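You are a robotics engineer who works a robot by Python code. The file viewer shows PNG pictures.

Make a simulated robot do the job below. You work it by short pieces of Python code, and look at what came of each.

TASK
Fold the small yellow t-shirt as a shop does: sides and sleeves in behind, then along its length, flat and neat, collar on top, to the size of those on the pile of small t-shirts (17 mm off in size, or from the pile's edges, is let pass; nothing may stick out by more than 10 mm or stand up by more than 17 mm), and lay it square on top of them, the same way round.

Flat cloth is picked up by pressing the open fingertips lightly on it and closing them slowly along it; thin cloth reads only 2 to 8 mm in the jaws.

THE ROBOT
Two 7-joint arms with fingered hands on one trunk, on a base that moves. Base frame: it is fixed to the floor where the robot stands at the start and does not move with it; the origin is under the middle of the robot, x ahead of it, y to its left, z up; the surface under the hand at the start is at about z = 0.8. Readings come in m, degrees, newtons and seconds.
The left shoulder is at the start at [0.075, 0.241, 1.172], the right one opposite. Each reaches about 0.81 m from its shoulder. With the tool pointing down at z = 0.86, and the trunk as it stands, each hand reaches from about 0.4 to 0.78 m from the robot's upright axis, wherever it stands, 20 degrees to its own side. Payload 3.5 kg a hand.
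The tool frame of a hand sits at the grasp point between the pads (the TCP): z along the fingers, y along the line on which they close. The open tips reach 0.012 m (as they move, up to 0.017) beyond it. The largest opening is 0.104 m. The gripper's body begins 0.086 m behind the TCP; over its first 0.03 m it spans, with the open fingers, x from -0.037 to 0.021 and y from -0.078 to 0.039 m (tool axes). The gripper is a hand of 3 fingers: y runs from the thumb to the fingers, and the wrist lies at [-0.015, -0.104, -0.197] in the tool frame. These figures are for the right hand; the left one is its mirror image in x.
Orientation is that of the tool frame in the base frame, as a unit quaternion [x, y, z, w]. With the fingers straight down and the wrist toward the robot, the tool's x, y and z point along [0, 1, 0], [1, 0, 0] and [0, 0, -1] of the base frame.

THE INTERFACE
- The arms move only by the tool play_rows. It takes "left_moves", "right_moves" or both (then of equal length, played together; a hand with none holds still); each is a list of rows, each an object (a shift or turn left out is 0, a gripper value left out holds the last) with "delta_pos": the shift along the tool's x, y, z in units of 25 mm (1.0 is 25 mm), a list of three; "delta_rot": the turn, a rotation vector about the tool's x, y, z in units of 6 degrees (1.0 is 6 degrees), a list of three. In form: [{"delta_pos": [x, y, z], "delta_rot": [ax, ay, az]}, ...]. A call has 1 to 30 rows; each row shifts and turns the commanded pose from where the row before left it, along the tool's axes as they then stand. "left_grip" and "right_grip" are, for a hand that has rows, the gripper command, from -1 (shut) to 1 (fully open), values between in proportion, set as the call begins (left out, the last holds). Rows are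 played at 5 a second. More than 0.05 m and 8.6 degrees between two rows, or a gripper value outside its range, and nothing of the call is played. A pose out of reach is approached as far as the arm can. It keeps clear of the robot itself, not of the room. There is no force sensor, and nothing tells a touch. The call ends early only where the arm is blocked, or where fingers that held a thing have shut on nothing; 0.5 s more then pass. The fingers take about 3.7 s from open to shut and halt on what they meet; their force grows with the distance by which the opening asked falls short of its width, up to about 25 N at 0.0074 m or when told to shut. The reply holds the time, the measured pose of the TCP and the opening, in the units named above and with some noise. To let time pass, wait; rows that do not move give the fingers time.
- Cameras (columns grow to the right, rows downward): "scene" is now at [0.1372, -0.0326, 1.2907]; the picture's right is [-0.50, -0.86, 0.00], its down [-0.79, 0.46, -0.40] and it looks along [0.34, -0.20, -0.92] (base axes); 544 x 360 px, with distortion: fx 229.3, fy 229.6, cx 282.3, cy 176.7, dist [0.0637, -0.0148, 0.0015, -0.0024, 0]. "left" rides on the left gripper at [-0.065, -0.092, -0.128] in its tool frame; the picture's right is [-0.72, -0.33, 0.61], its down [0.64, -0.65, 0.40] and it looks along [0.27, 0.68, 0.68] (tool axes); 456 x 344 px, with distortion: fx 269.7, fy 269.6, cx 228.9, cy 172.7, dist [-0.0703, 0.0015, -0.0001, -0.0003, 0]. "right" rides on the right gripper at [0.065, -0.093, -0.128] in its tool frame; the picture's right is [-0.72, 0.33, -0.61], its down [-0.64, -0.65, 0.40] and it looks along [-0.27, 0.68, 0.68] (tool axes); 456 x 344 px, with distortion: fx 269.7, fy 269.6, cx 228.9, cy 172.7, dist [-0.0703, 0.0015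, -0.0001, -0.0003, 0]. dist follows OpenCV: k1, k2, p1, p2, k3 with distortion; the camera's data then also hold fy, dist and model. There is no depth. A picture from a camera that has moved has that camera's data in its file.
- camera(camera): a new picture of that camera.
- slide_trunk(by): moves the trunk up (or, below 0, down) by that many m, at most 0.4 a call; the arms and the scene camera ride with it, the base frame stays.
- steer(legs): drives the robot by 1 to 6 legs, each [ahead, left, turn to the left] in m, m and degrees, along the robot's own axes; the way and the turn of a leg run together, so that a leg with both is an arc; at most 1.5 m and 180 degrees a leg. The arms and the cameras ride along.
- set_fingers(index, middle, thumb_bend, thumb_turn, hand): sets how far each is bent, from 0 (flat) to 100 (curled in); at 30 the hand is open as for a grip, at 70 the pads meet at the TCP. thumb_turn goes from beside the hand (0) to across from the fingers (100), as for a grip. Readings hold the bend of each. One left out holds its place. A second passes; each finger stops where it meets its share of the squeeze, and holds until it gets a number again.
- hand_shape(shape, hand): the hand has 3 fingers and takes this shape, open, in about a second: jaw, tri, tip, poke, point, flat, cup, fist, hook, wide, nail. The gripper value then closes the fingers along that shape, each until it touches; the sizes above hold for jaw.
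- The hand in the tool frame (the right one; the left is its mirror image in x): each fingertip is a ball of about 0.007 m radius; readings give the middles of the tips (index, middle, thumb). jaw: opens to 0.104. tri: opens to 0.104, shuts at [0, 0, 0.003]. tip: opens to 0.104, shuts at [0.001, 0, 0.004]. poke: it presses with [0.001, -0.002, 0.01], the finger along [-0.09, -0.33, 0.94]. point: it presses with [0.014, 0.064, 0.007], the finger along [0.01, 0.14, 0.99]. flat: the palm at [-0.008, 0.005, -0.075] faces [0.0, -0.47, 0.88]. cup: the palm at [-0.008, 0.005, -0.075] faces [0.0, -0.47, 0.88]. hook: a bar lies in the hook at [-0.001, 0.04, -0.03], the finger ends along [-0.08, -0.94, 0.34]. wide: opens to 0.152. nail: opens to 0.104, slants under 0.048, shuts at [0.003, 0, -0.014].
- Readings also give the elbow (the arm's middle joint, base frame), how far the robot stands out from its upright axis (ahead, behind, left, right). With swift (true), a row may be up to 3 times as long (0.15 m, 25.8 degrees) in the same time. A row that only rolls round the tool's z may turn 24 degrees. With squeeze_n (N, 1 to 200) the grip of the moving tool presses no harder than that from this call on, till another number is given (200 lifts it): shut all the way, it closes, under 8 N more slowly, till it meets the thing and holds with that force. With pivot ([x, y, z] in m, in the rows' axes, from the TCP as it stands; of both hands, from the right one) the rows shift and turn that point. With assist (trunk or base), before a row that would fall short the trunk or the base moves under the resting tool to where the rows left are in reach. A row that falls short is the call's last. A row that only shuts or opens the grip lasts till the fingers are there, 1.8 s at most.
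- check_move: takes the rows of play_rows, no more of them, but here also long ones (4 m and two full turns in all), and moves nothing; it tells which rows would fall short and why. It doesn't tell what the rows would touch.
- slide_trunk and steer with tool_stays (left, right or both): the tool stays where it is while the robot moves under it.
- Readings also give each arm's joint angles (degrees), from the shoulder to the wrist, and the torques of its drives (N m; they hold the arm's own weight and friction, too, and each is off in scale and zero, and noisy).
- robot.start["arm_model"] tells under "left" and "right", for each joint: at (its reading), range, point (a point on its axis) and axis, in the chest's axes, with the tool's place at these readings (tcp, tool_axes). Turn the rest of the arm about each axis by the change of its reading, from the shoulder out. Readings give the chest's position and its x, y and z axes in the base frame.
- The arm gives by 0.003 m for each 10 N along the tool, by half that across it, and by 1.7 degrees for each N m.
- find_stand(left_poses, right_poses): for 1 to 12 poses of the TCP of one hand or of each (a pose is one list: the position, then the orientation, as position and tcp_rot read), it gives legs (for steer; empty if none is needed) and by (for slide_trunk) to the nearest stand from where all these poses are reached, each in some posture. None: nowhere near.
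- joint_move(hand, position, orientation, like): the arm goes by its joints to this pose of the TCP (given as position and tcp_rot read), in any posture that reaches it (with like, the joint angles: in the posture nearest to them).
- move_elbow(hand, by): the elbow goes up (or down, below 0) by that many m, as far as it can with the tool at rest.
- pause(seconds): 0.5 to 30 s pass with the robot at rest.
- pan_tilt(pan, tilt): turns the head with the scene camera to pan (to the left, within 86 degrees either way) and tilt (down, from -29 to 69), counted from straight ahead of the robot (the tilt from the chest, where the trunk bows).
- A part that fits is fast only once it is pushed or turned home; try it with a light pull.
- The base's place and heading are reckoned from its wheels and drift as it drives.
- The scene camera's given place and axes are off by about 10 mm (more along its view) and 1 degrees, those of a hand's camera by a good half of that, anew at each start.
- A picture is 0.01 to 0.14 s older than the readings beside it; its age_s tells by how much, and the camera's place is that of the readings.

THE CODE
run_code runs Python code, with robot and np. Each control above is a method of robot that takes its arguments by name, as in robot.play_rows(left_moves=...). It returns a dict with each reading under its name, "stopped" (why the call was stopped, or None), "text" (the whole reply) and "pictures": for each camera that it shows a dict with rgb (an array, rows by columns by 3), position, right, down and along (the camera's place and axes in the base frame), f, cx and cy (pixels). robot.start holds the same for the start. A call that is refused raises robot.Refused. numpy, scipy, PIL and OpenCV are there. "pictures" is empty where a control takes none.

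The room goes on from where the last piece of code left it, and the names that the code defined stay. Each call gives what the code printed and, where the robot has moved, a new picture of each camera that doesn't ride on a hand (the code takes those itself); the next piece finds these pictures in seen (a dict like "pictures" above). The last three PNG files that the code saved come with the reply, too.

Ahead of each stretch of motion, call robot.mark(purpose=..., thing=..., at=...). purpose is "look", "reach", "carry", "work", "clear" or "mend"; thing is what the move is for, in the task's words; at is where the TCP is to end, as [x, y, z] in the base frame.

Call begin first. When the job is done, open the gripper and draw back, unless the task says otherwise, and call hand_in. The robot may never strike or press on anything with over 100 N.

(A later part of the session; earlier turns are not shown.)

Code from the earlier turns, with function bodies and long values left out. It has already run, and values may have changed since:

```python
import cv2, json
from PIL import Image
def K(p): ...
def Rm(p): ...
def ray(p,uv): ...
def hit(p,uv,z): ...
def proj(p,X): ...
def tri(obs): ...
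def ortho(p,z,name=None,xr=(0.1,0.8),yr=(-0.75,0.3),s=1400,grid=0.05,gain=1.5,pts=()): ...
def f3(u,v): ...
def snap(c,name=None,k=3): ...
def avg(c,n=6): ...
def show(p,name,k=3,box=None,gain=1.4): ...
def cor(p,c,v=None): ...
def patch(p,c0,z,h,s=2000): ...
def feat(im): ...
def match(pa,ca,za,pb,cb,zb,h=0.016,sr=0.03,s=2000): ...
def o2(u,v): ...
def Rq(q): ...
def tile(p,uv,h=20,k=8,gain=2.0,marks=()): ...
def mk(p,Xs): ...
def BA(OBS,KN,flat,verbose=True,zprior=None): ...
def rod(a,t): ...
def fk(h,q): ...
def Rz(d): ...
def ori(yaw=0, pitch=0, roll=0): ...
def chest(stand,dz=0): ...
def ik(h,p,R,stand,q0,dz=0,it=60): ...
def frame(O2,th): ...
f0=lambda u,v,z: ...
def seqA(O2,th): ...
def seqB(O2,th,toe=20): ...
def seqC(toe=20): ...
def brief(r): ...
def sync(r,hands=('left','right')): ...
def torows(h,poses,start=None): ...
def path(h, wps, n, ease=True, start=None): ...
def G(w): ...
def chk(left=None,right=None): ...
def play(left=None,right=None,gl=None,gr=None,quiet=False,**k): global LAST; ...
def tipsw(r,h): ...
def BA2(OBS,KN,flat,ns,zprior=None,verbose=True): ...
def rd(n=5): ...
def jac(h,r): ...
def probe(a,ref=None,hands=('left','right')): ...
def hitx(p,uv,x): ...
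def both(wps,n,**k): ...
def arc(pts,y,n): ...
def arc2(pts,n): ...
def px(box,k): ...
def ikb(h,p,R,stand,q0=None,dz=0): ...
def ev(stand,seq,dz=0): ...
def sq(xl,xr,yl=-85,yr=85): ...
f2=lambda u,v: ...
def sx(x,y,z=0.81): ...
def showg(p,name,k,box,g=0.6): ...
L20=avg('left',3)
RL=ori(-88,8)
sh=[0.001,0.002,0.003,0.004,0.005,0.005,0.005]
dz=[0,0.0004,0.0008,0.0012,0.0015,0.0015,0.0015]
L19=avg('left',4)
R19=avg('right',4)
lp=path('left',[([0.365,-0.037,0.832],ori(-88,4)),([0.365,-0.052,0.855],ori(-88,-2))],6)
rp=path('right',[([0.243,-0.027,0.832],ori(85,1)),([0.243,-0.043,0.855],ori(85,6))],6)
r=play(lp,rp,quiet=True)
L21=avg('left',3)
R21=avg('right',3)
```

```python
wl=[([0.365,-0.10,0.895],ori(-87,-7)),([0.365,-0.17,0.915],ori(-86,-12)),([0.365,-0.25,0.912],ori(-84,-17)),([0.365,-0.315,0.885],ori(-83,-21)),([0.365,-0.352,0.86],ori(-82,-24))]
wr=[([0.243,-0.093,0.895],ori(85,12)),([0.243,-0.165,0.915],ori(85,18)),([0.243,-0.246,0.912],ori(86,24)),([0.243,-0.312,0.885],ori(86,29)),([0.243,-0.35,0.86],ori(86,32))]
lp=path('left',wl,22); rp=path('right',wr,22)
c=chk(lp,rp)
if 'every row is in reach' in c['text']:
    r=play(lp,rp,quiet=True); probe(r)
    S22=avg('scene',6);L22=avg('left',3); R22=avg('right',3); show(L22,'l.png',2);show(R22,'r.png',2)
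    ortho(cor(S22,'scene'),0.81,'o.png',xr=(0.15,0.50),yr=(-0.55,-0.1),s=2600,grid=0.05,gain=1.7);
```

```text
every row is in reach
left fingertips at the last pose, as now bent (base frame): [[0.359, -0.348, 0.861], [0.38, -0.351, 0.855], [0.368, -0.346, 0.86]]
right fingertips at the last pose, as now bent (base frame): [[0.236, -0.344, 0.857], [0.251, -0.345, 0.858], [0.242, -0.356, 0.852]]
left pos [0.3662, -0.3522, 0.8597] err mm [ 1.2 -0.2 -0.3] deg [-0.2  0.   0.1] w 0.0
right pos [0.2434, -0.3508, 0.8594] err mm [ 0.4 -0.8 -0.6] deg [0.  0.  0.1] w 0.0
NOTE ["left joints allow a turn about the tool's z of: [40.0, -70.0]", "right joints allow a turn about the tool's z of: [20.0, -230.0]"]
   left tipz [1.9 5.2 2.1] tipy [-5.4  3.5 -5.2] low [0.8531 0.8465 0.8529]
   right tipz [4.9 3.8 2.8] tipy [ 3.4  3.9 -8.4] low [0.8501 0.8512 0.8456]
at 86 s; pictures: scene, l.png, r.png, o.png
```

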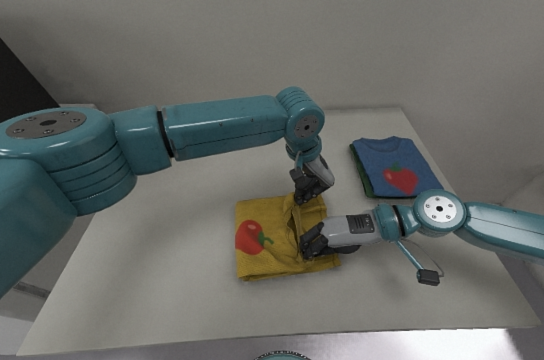

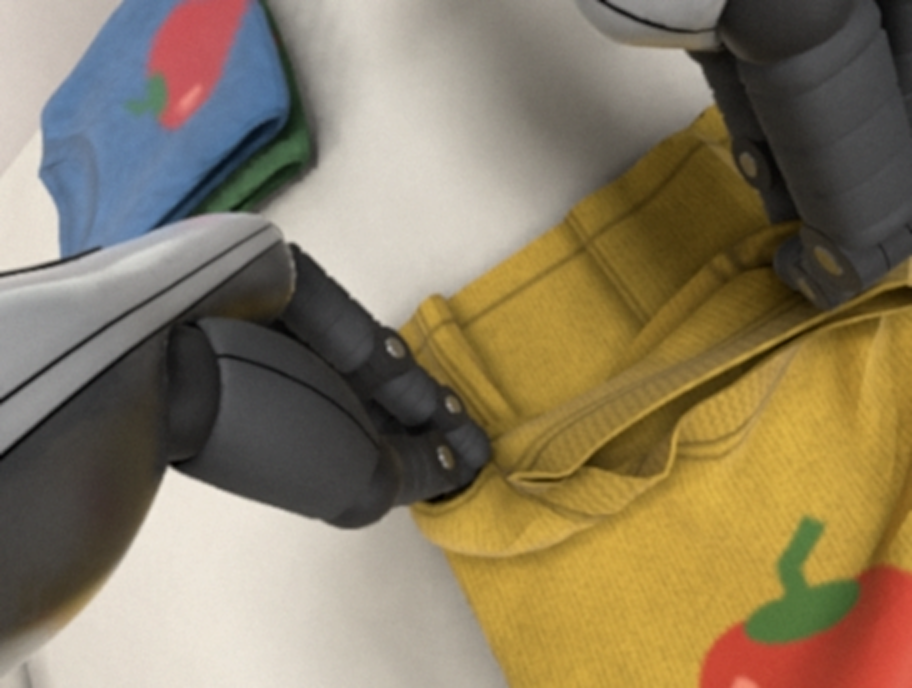

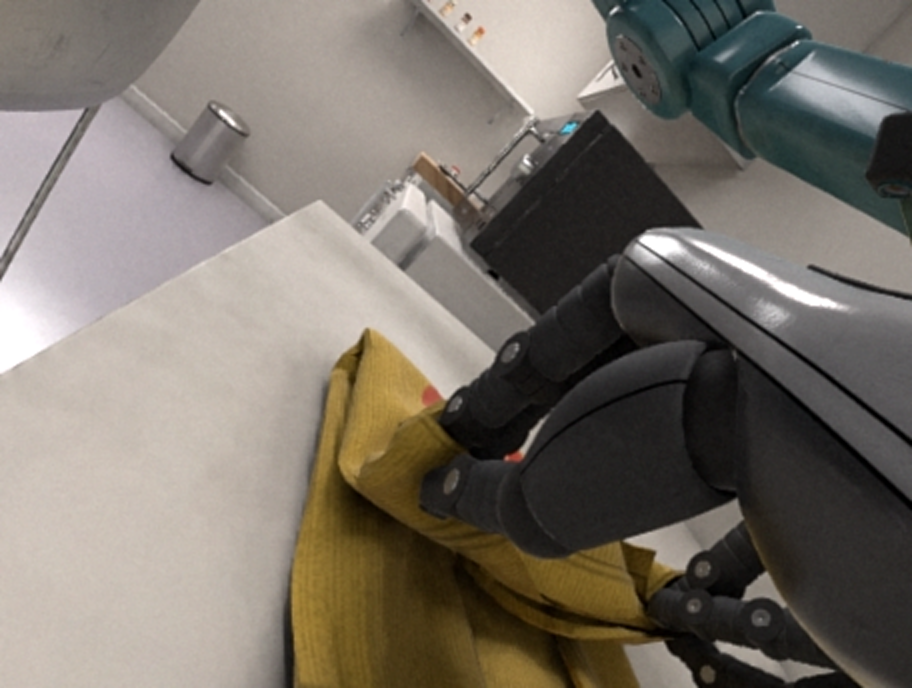

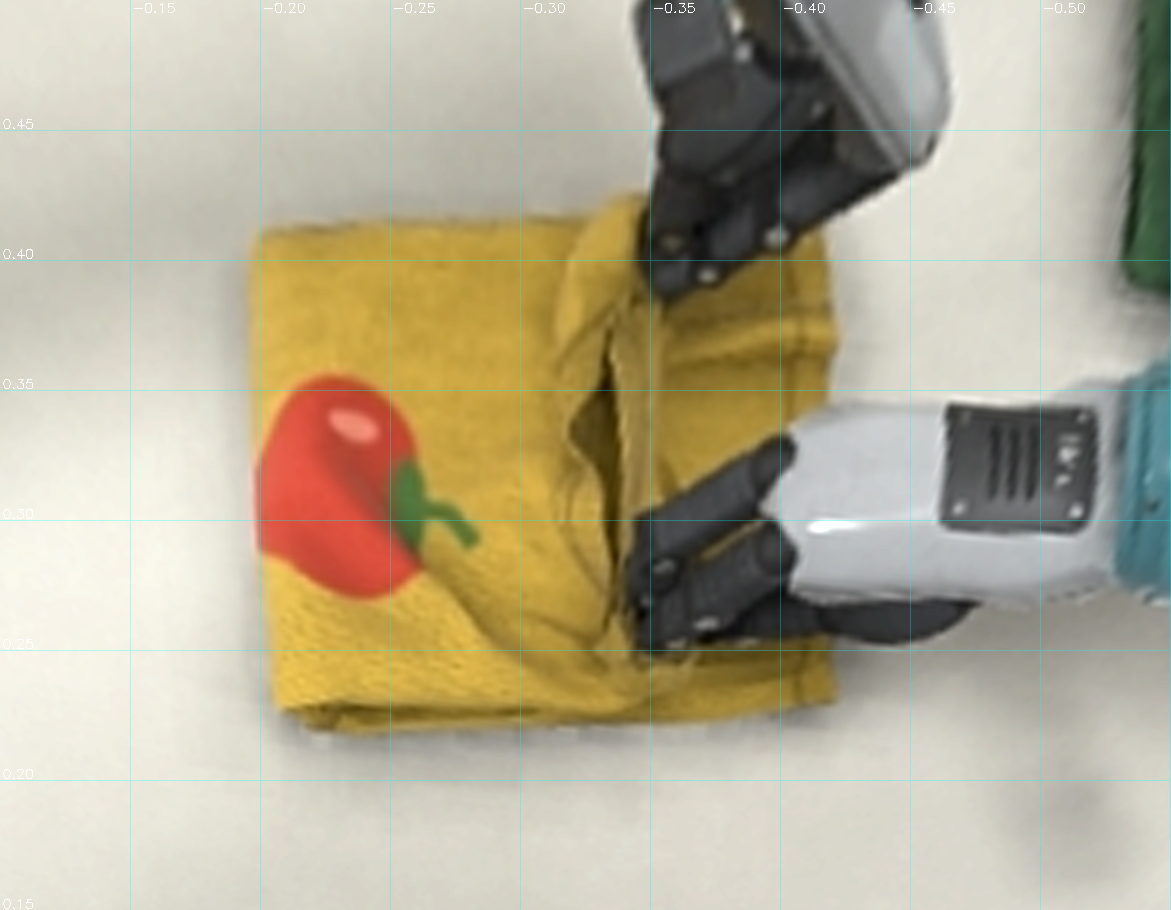

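```python
lp=path('left',[([0.365,-0.376,0.849],ori(-82,-25)),([0.365,-0.394,0.838],ori(-81,-25))],7)
rp=path('right',[([0.243,-0.37,0.849],ori(86,34)),([0.243,-0.385,0.838],ori(86,35))],7)
r=play(lp,rp,quiet=True); probe(r)
S22=avg('scene',8);L22=avg('left',3); R22=avg('right',3); show(L22,'l.png',2);show(R22,'r.png',2)
ortho(cor(S22,'scene'),0.82,'o.png',xr=(0.17,0.47),yr=(-0.52,-0.15),s=3200,grid=0.02,gain=1.7);
```

```text
left pos [0.366, -0.3944, 0.8377] err mm [ 1.  -0.4 -0.3] deg [ 0.1 -0.   0.2] w 0.0
right pos [0.2434, -0.3857, 0.8376] err mm [ 0.4 -0.7 -0.4] deg [-0.2  0.1  0. ] w 0.0
NOTE ["left joints allow a turn about the tool's z of: [20.0, -70.0]", "right joints allow a turn about the tool's z of: [80.0, -220.0]"]
   left tipz [1.9 5.2 2.1] tipy [-5.4  3.5 -5.2] low [0.8313 0.8245 0.831 ]
   right tipz [4.9 3.8 3.1] tipy [ 3.4  3.9 -8.8] low [0.8285 0.8297 0.823 ]
at 89 s; pictures: scene, l.png, r.png, o.png
```

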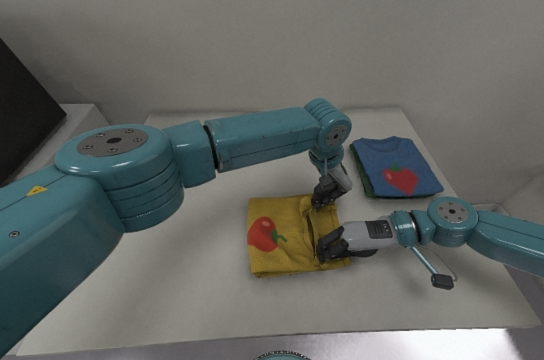

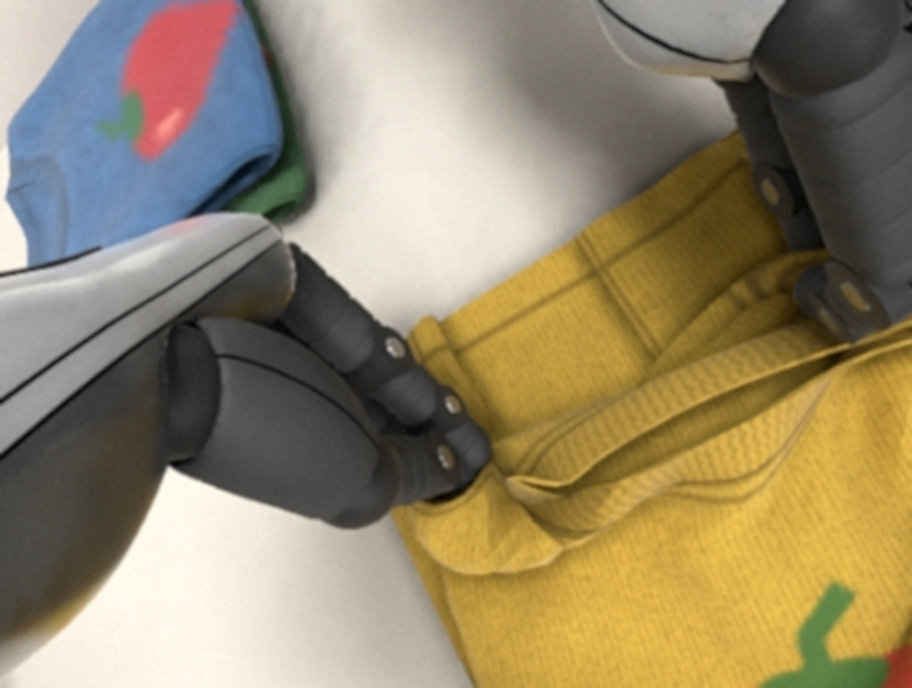

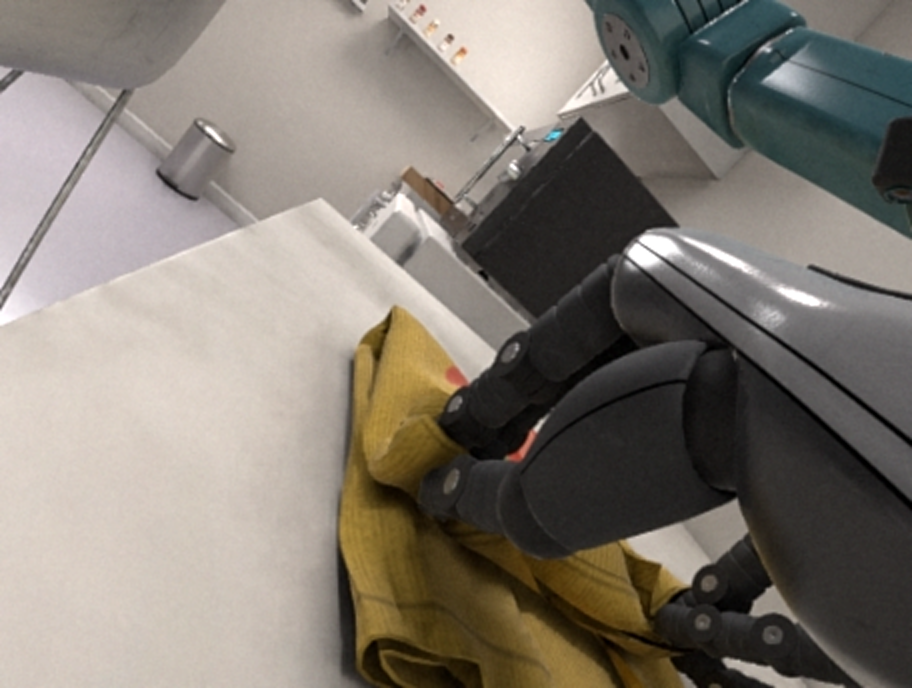

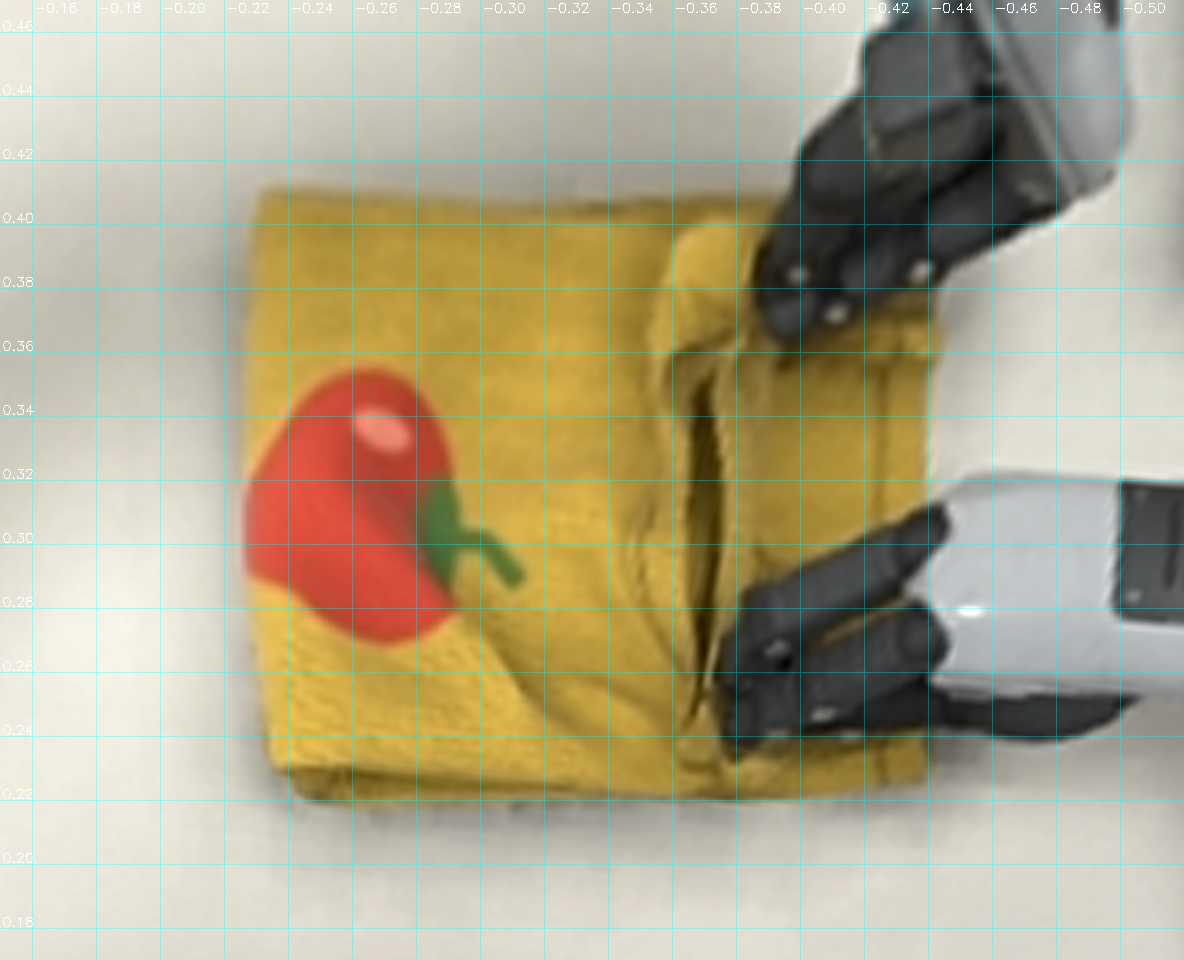

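```python
S22=avg('scene',10);L22=avg('left',6); R22=avg('right',6)
CS,CL,CR=cor(S22,'scene'),cor(L22,'left'),cor(R22,'right')
def sx(x,y,z=0.82): return tuple(proj(CS,[x,y,z])[0])
print('stem tip',tri([(CL,f2(842,588)),(CS,sx(0.287,-0.3115))]))
print('stem base',tri([(CL,f2(818,660)),(CS,sx(0.302,-0.293))]))
print('fold near top',tri([(CR,f2(395,307)),(CS,sx(0.231,-0.236))]))
print('hem flap1 corner',tri([(CL,f2(582,236)),(CS,sx(0.29,-0.439))]))
showg(S22,'s.png',10,(235,180,365,290),0.9); showg(R22,'r.png',6,(150,140,340,344),0.7)
```

```text
stem tip (array([ 0.28698453, -0.3111268 ,  0.82082648]), [0.0005, 0.0005])
stem base (array([ 0.3027482 , -0.293498  ,  0.81711259]), [0.0007, 0.0007])
fold near top (array([ 0.2262273 , -0.23734254,  0.83442992]), [0.0002, 0.0002])
hem flap1 corner (array([ 0.30031852, -0.44581741,  0.79613302]), [0.0009, 0.0009])
at 89 s; pictures: s.png, r.png
```

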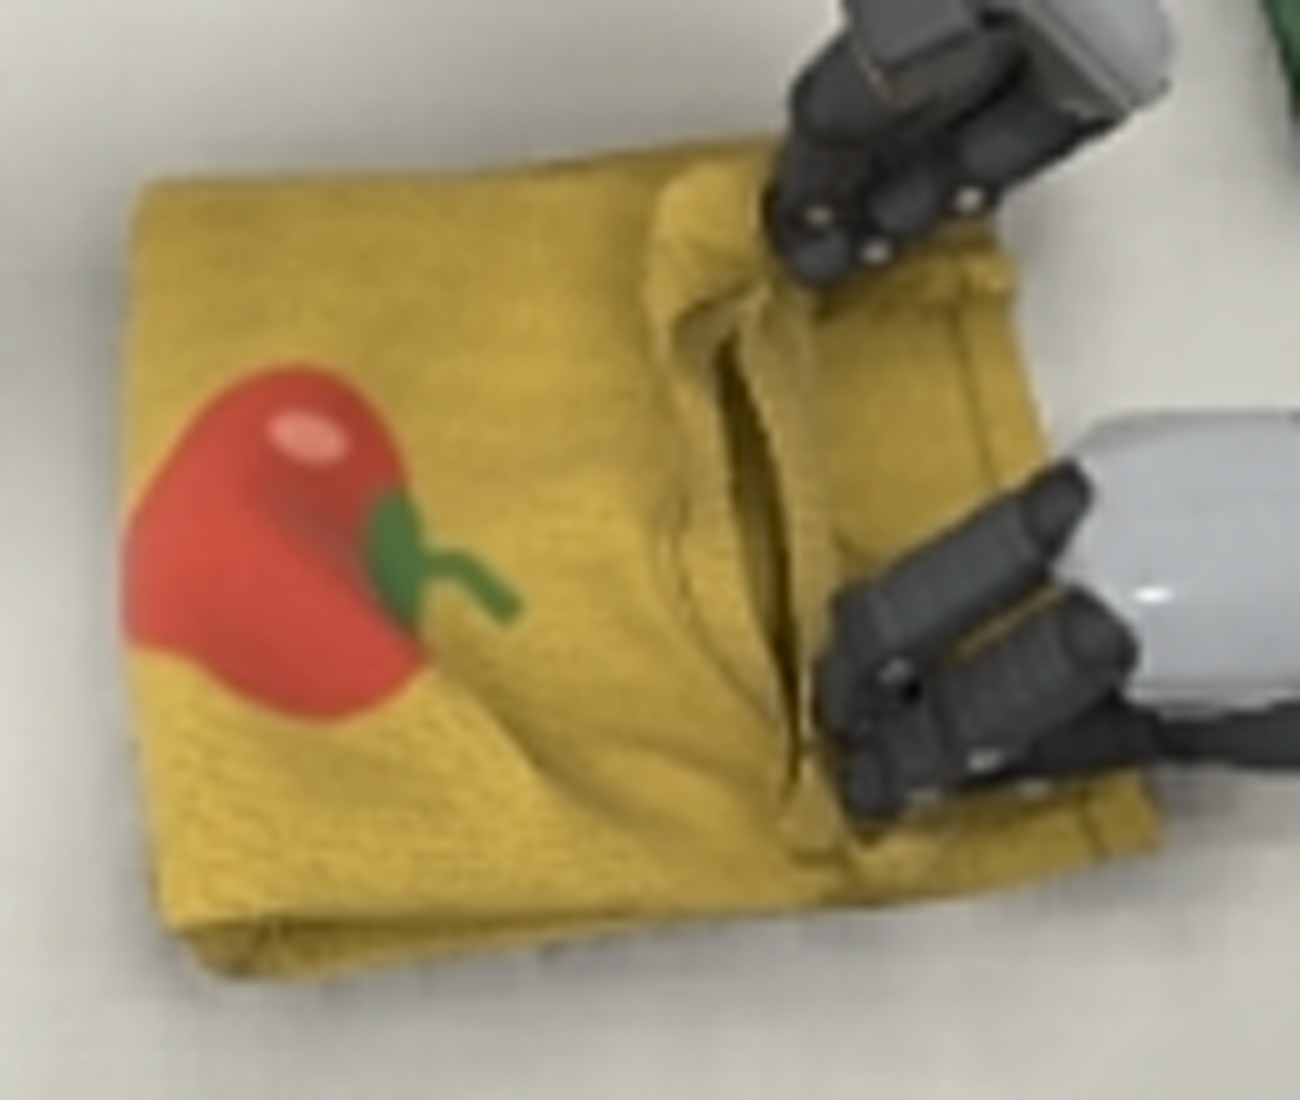

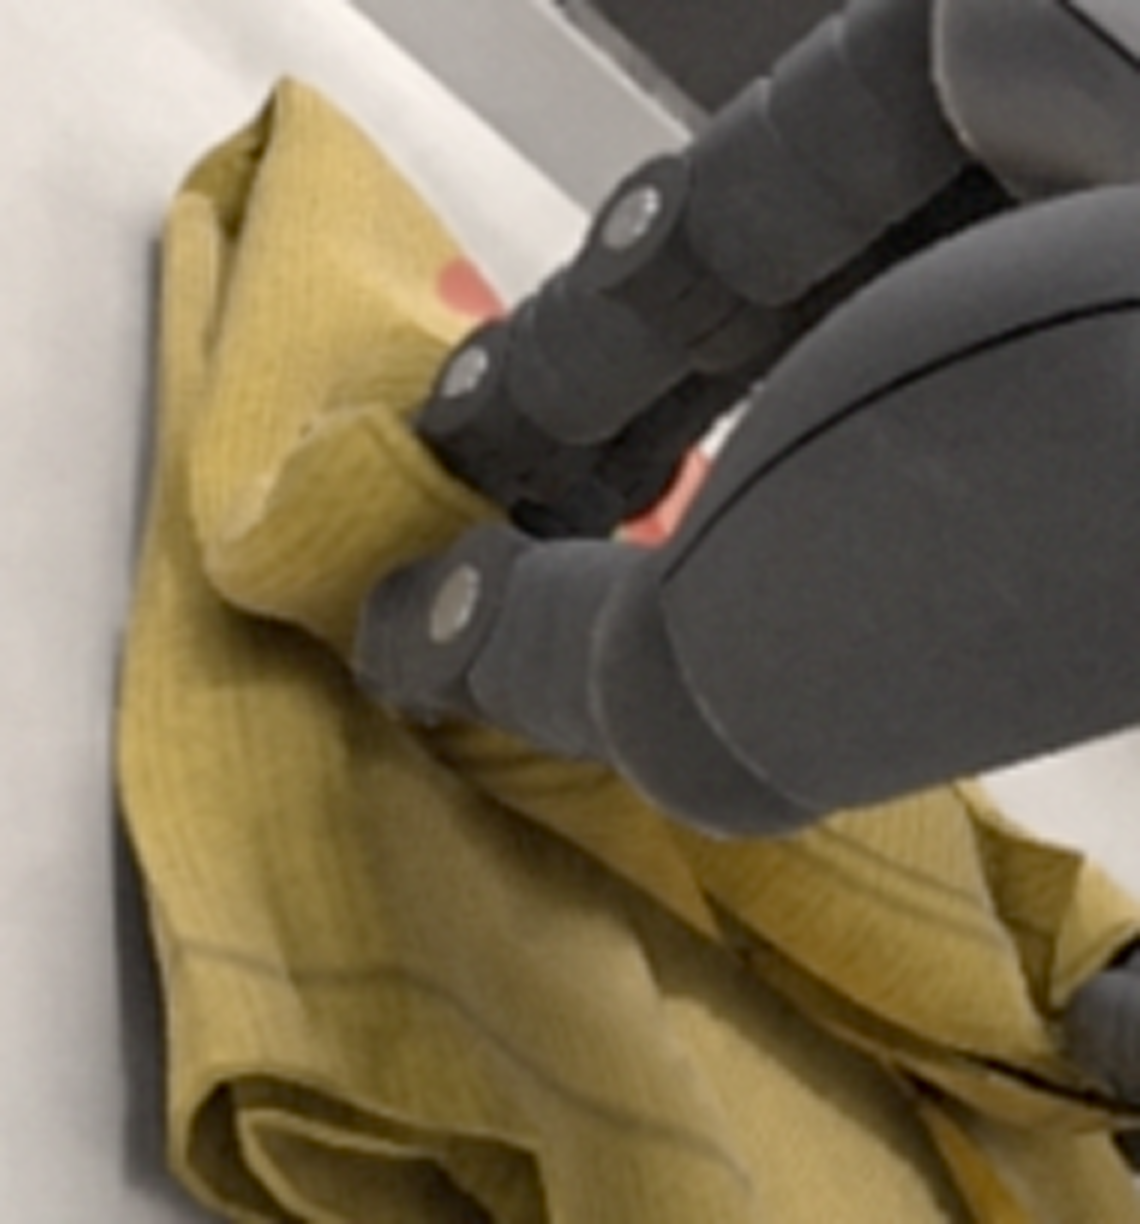

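```python
robot.mark(purpose='mend',thing='small yellow t-shirt (set the length fold so that the collar covers the hem)',at=[0.365,-0.415,0.84])
lp=path('left',[([0.365,-0.385,0.88],ori(-82,-20)),([0.365,-0.37,0.925],ori(-83,-16)),([0.365,-0.357,0.962],ori(-83,-13))],11)
rp=path('right',[([0.243,-0.377,0.88],ori(86,30)),([0.243,-0.363,0.925],ori(86,26)),([0.243,-0.351,0.962],ori(86,22))],11)
r=play(lp,rp,quiet=True); probe(r)
S23=avg('scene',8);L23=avg('left',3); R23=avg('right',3); show(L23,'l.png',2);showg(R23,'r.png',3,(0,0,456,344),0.8)
ortho(cor(S23,'scene'),0.81,'o.png',xr=(0.17,0.47),yr=(-0.52,-0.15),s=3200,grid=0.02,gain=1.7);
```

```text
left pos [0.3666, -0.3575, 0.9611] err mm [ 1.6 -0.5 -0.9] deg [ 0.2  0.4 -0. ] w 0.0
right pos [0.2433, -0.351, 0.9614] err mm [ 0.3  0.  -0.6] deg [ 0.3 -0.1  0. ] w 0.0
NOTE ["left joints allow a turn about the tool's z of: [60.0, -70.0]", "right joints allow a turn about the tool's z of: [20.0, -150.0]"]
   left tipz [0.8 5.2 2.1] tipy [-5.1  3.5 -5.2] low [0.9545 0.9482 0.9532]
   right tipz [4.9 3.8 3.1] tipy [ 3.4  3.9 -9.1] low [0.9511 0.9524 0.9481]
at 95 s; pictures: scene, l.png, r.png, o.png
```

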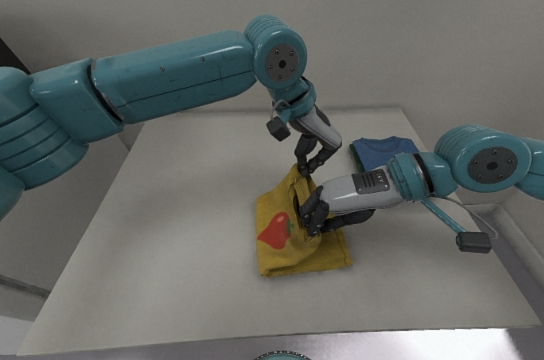

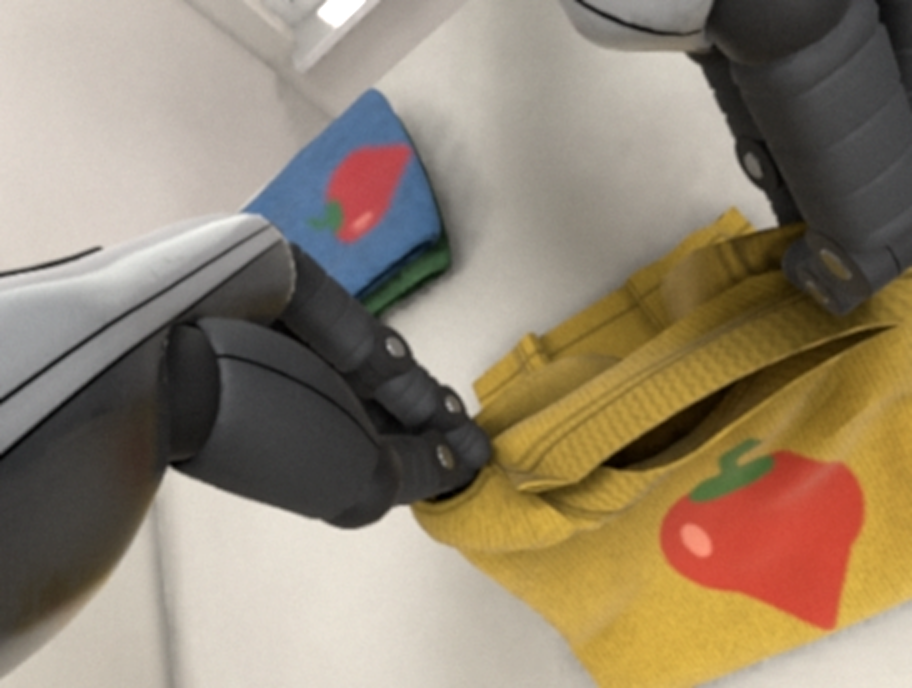

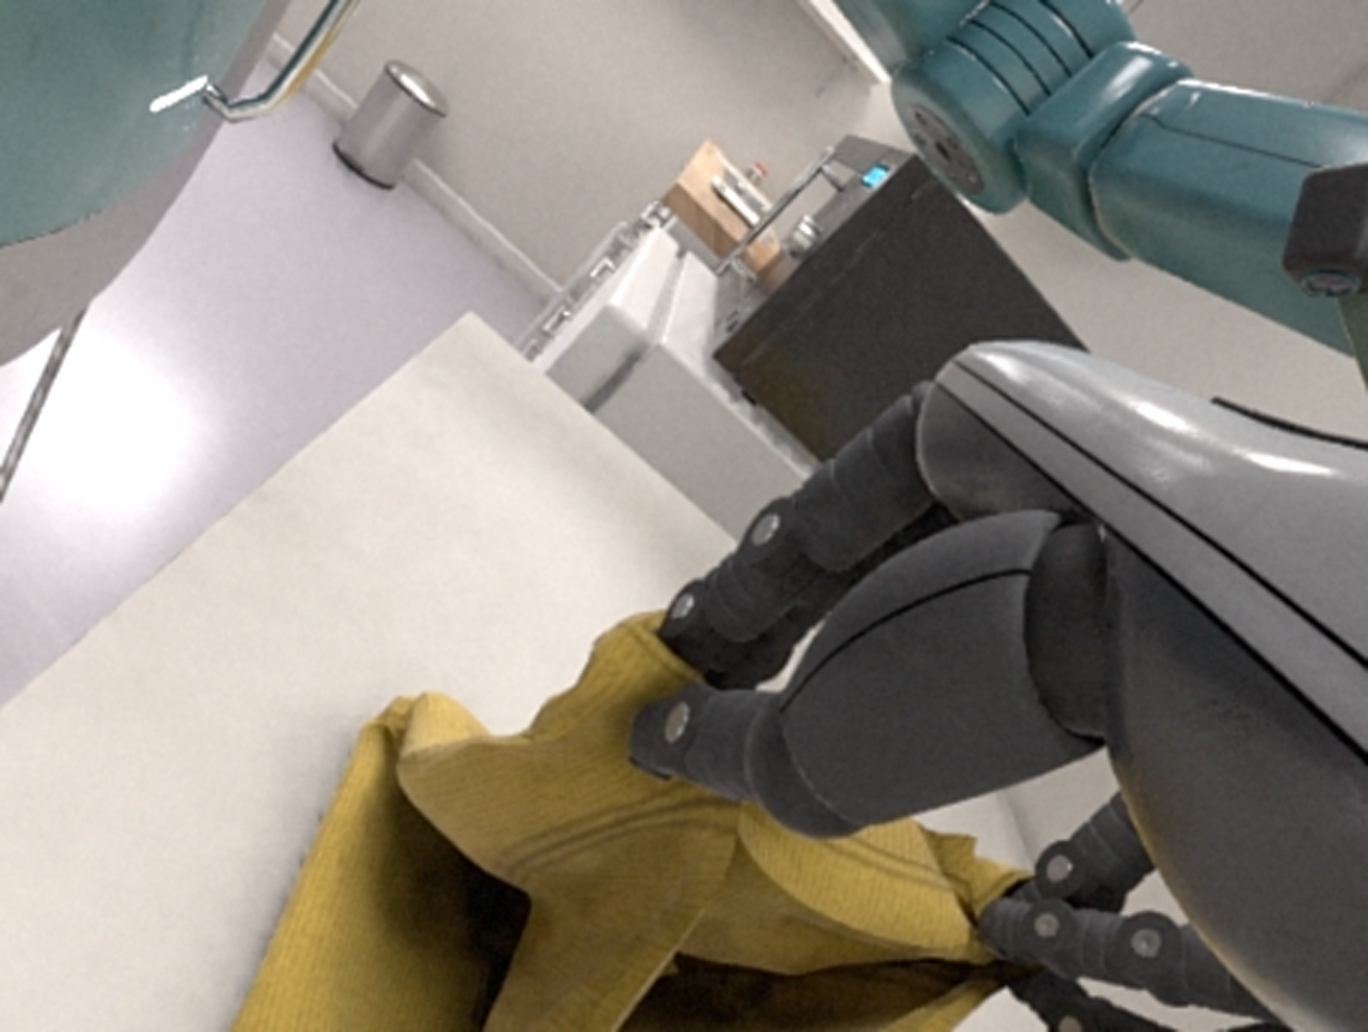

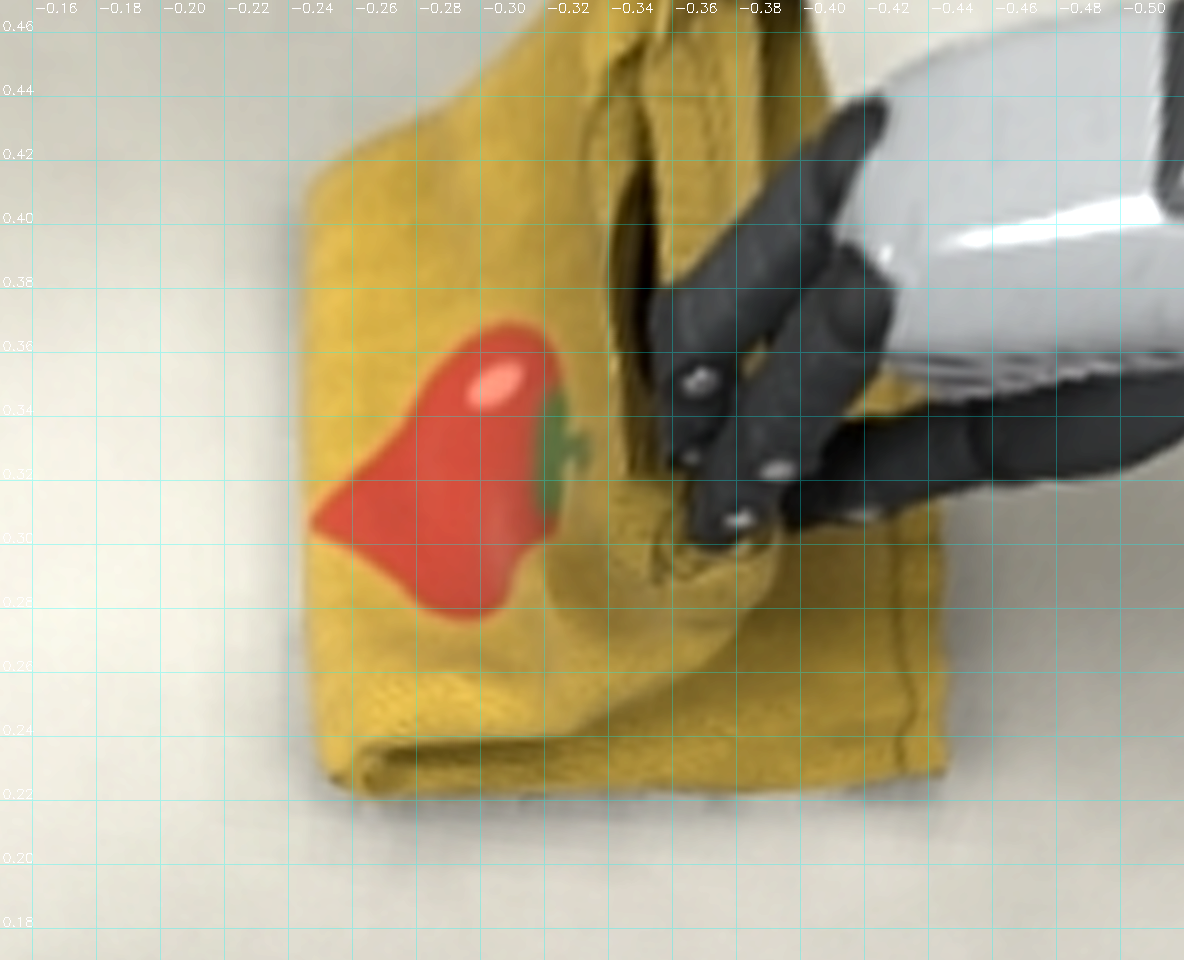

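```python
R23=avg('right',8); L23=avg('left',8); CR=cor(R23,'right'); CL=cor(L23,'left')
print(CR['position'],CL['position'])
def over(p,name,k,box,lines,g=0.65):
    a=p['rgb'][box[1]:box[3],box[0]:box[2]]/255.
    a=cv2.resize((np.clip(a*1.5,0,1)**g*255).astype(np.uint8),None,fx=k,fy=k,interpolation=cv2.INTER_CUBIC)
    for pts,col in lines:
        uv=((proj(p,np.array(pts))-box[:2]+0.5)*k).astype(int)
        for u in uv: cv2.circle(a,tuple(int(x) for x in u),3,col,-1)
    Image.fromarray(a).save(name)
ln=[([[0.265,-0.345,z] for z in np.arange(0.81,0.95,0.01)],(255,0,0)),([[x,-0.345,0.93] for x in np.arange(0.26,0.40,0.01)],(0,0,255)),([[x,-0.345,0.81] for x in np.arange(0.22,0.41,0.01)],(0,160,0))]
over(CR,'r.png',5,(90,190,360,344),ln); over(CL,'l.png',5,(200,80,456,290),ln,0.8)
```

```text
[ 0.16509608 -0.47967077  1.04829751] [ 0.29002421 -0.30135186  1.10795525]
at 95 s; pictures: r.png, l.png
```

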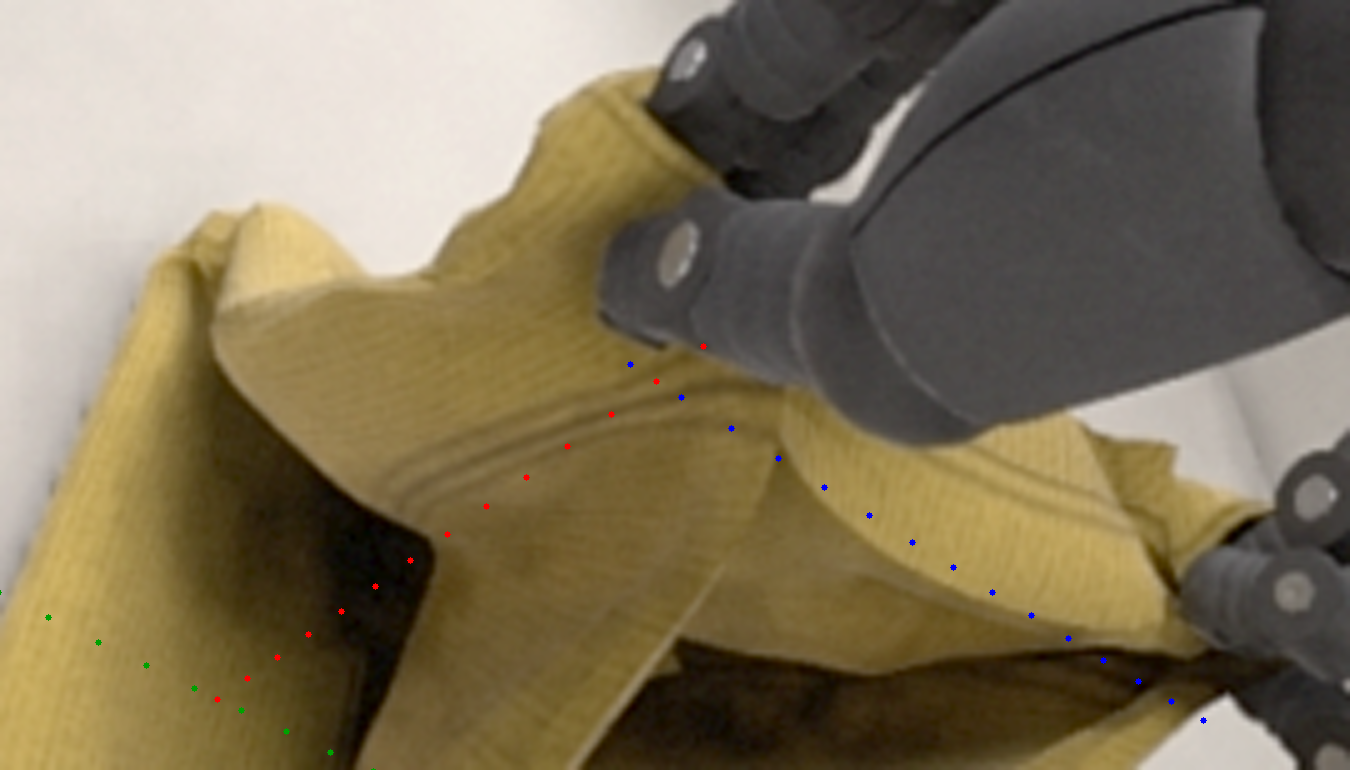

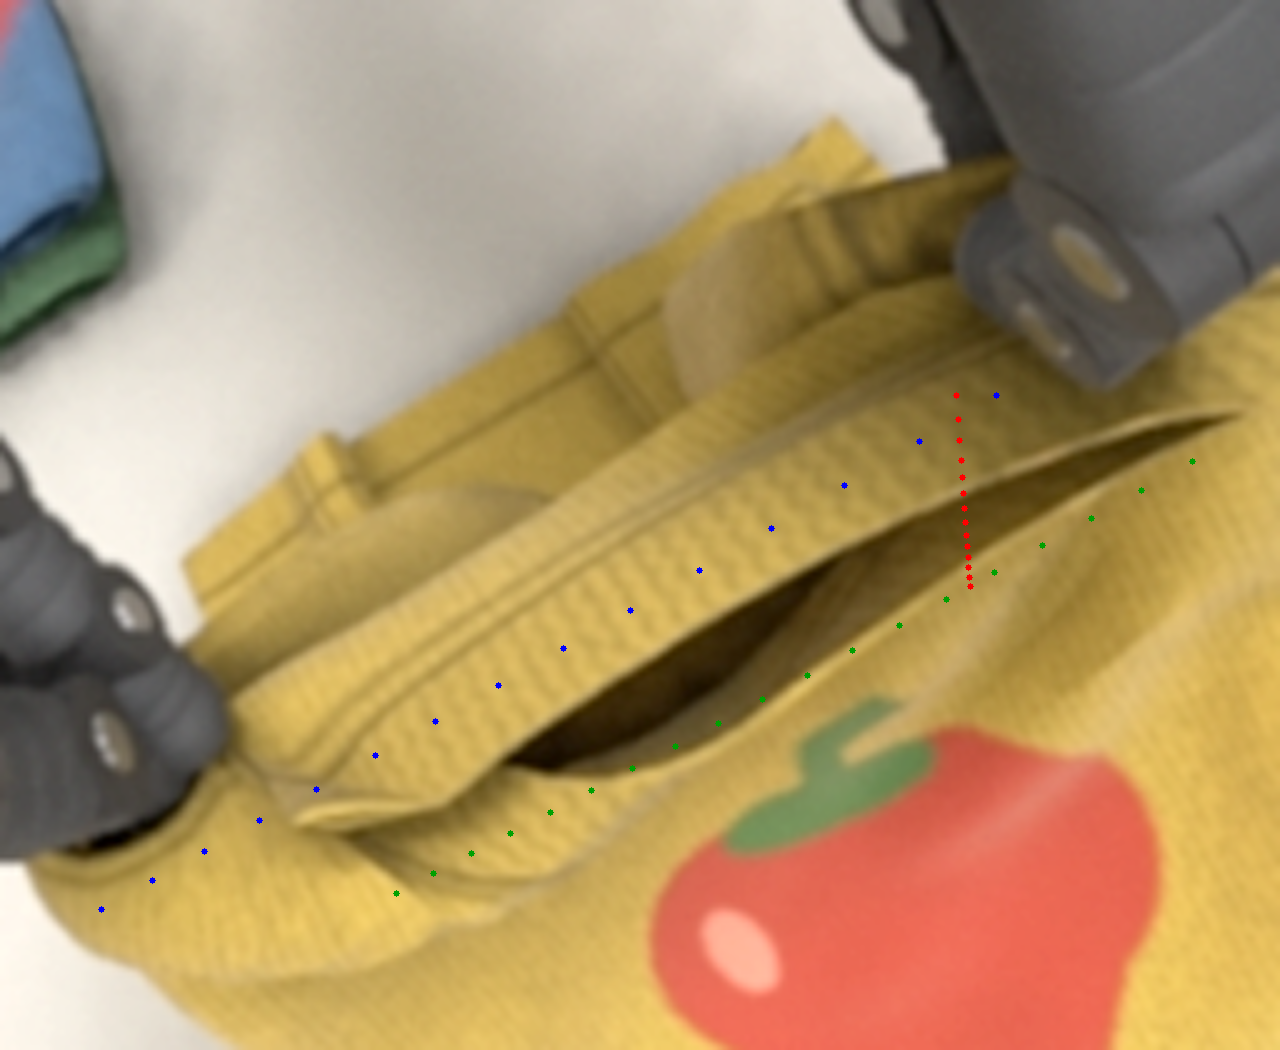

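```python
lp=path('left',[([0.365,-0.39,0.925],ori(-82,-14)),([0.365,-0.412,0.885],ori(-81,-15)),([0.365,-0.423,0.855],ori(-80,-15)),([0.365,-0.427,0.838],ori(-80,-15))],14)
rp=path('right',[([0.243,-0.383,0.925],ori(86,26)),([0.243,-0.405,0.885],ori(86,30)),([0.243,-0.416,0.855],ori(86,33)),([0.243,-0.419,0.838],ori(86,35))],14)
c=chk(lp+[([0.365,-0.48,0.84],ori(-80,8))],rp+[([0.243,-0.48,0.84],ori(86,0))])
if 'every row is in reach' in c['text']:
    r=play(lp,rp,quiet=True); probe(r)
    S24=avg('scene',8);L24=avg('left',3); R24=avg('right',3); show(L24,'l.png',2);showg(R24,'r.png',3,(0,0,456,344),0.8)
    ortho(cor(S24,'scene'),0.82,'o.png',xr=(0.17,0.47),yr=(-0.55,-0.18),s=3200,grid=0.02,gain=1.7);
```

```text
every row is in reach
left fingertips at the last pose, as now bent (base frame): [[0.359, -0.477, 0.838], [0.381, -0.481, 0.835], [0.368, -0.475, 0.837]]
right fingertips at the last pose, as now bent (base frame): [[0.237, -0.475, 0.834], [0.251, -0.476, 0.835], [0.242, -0.489, 0.836]]
left pos [0.3659, -0.4276, 0.8374] err mm [ 0.9 -0.6 -0.6] deg [0.1 0.1 0.1] w 0.0
right pos [0.243, -0.419, 0.8376] err mm [ 0.   0.  -0.4] deg [ 0.1 -0.  -0.1] w 0.0
NOTE ["left joints allow a turn about the tool's z of: [20.0, -70.0]", "right joints allow a turn about the tool's z of: [70.0, -160.0]"]
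   left tipz [0.8 5.2 2.1] tipy [-5.1  3.5 -5.2] low [0.831  0.8245 0.8297]
   right tipz [4.9 3.8 3.4] tipy [ 3.4  3.9 -9.2] low [0.8285 0.8297 0.8225]
at 98 s; pictures: scene, l.png, r.png, o.png
```

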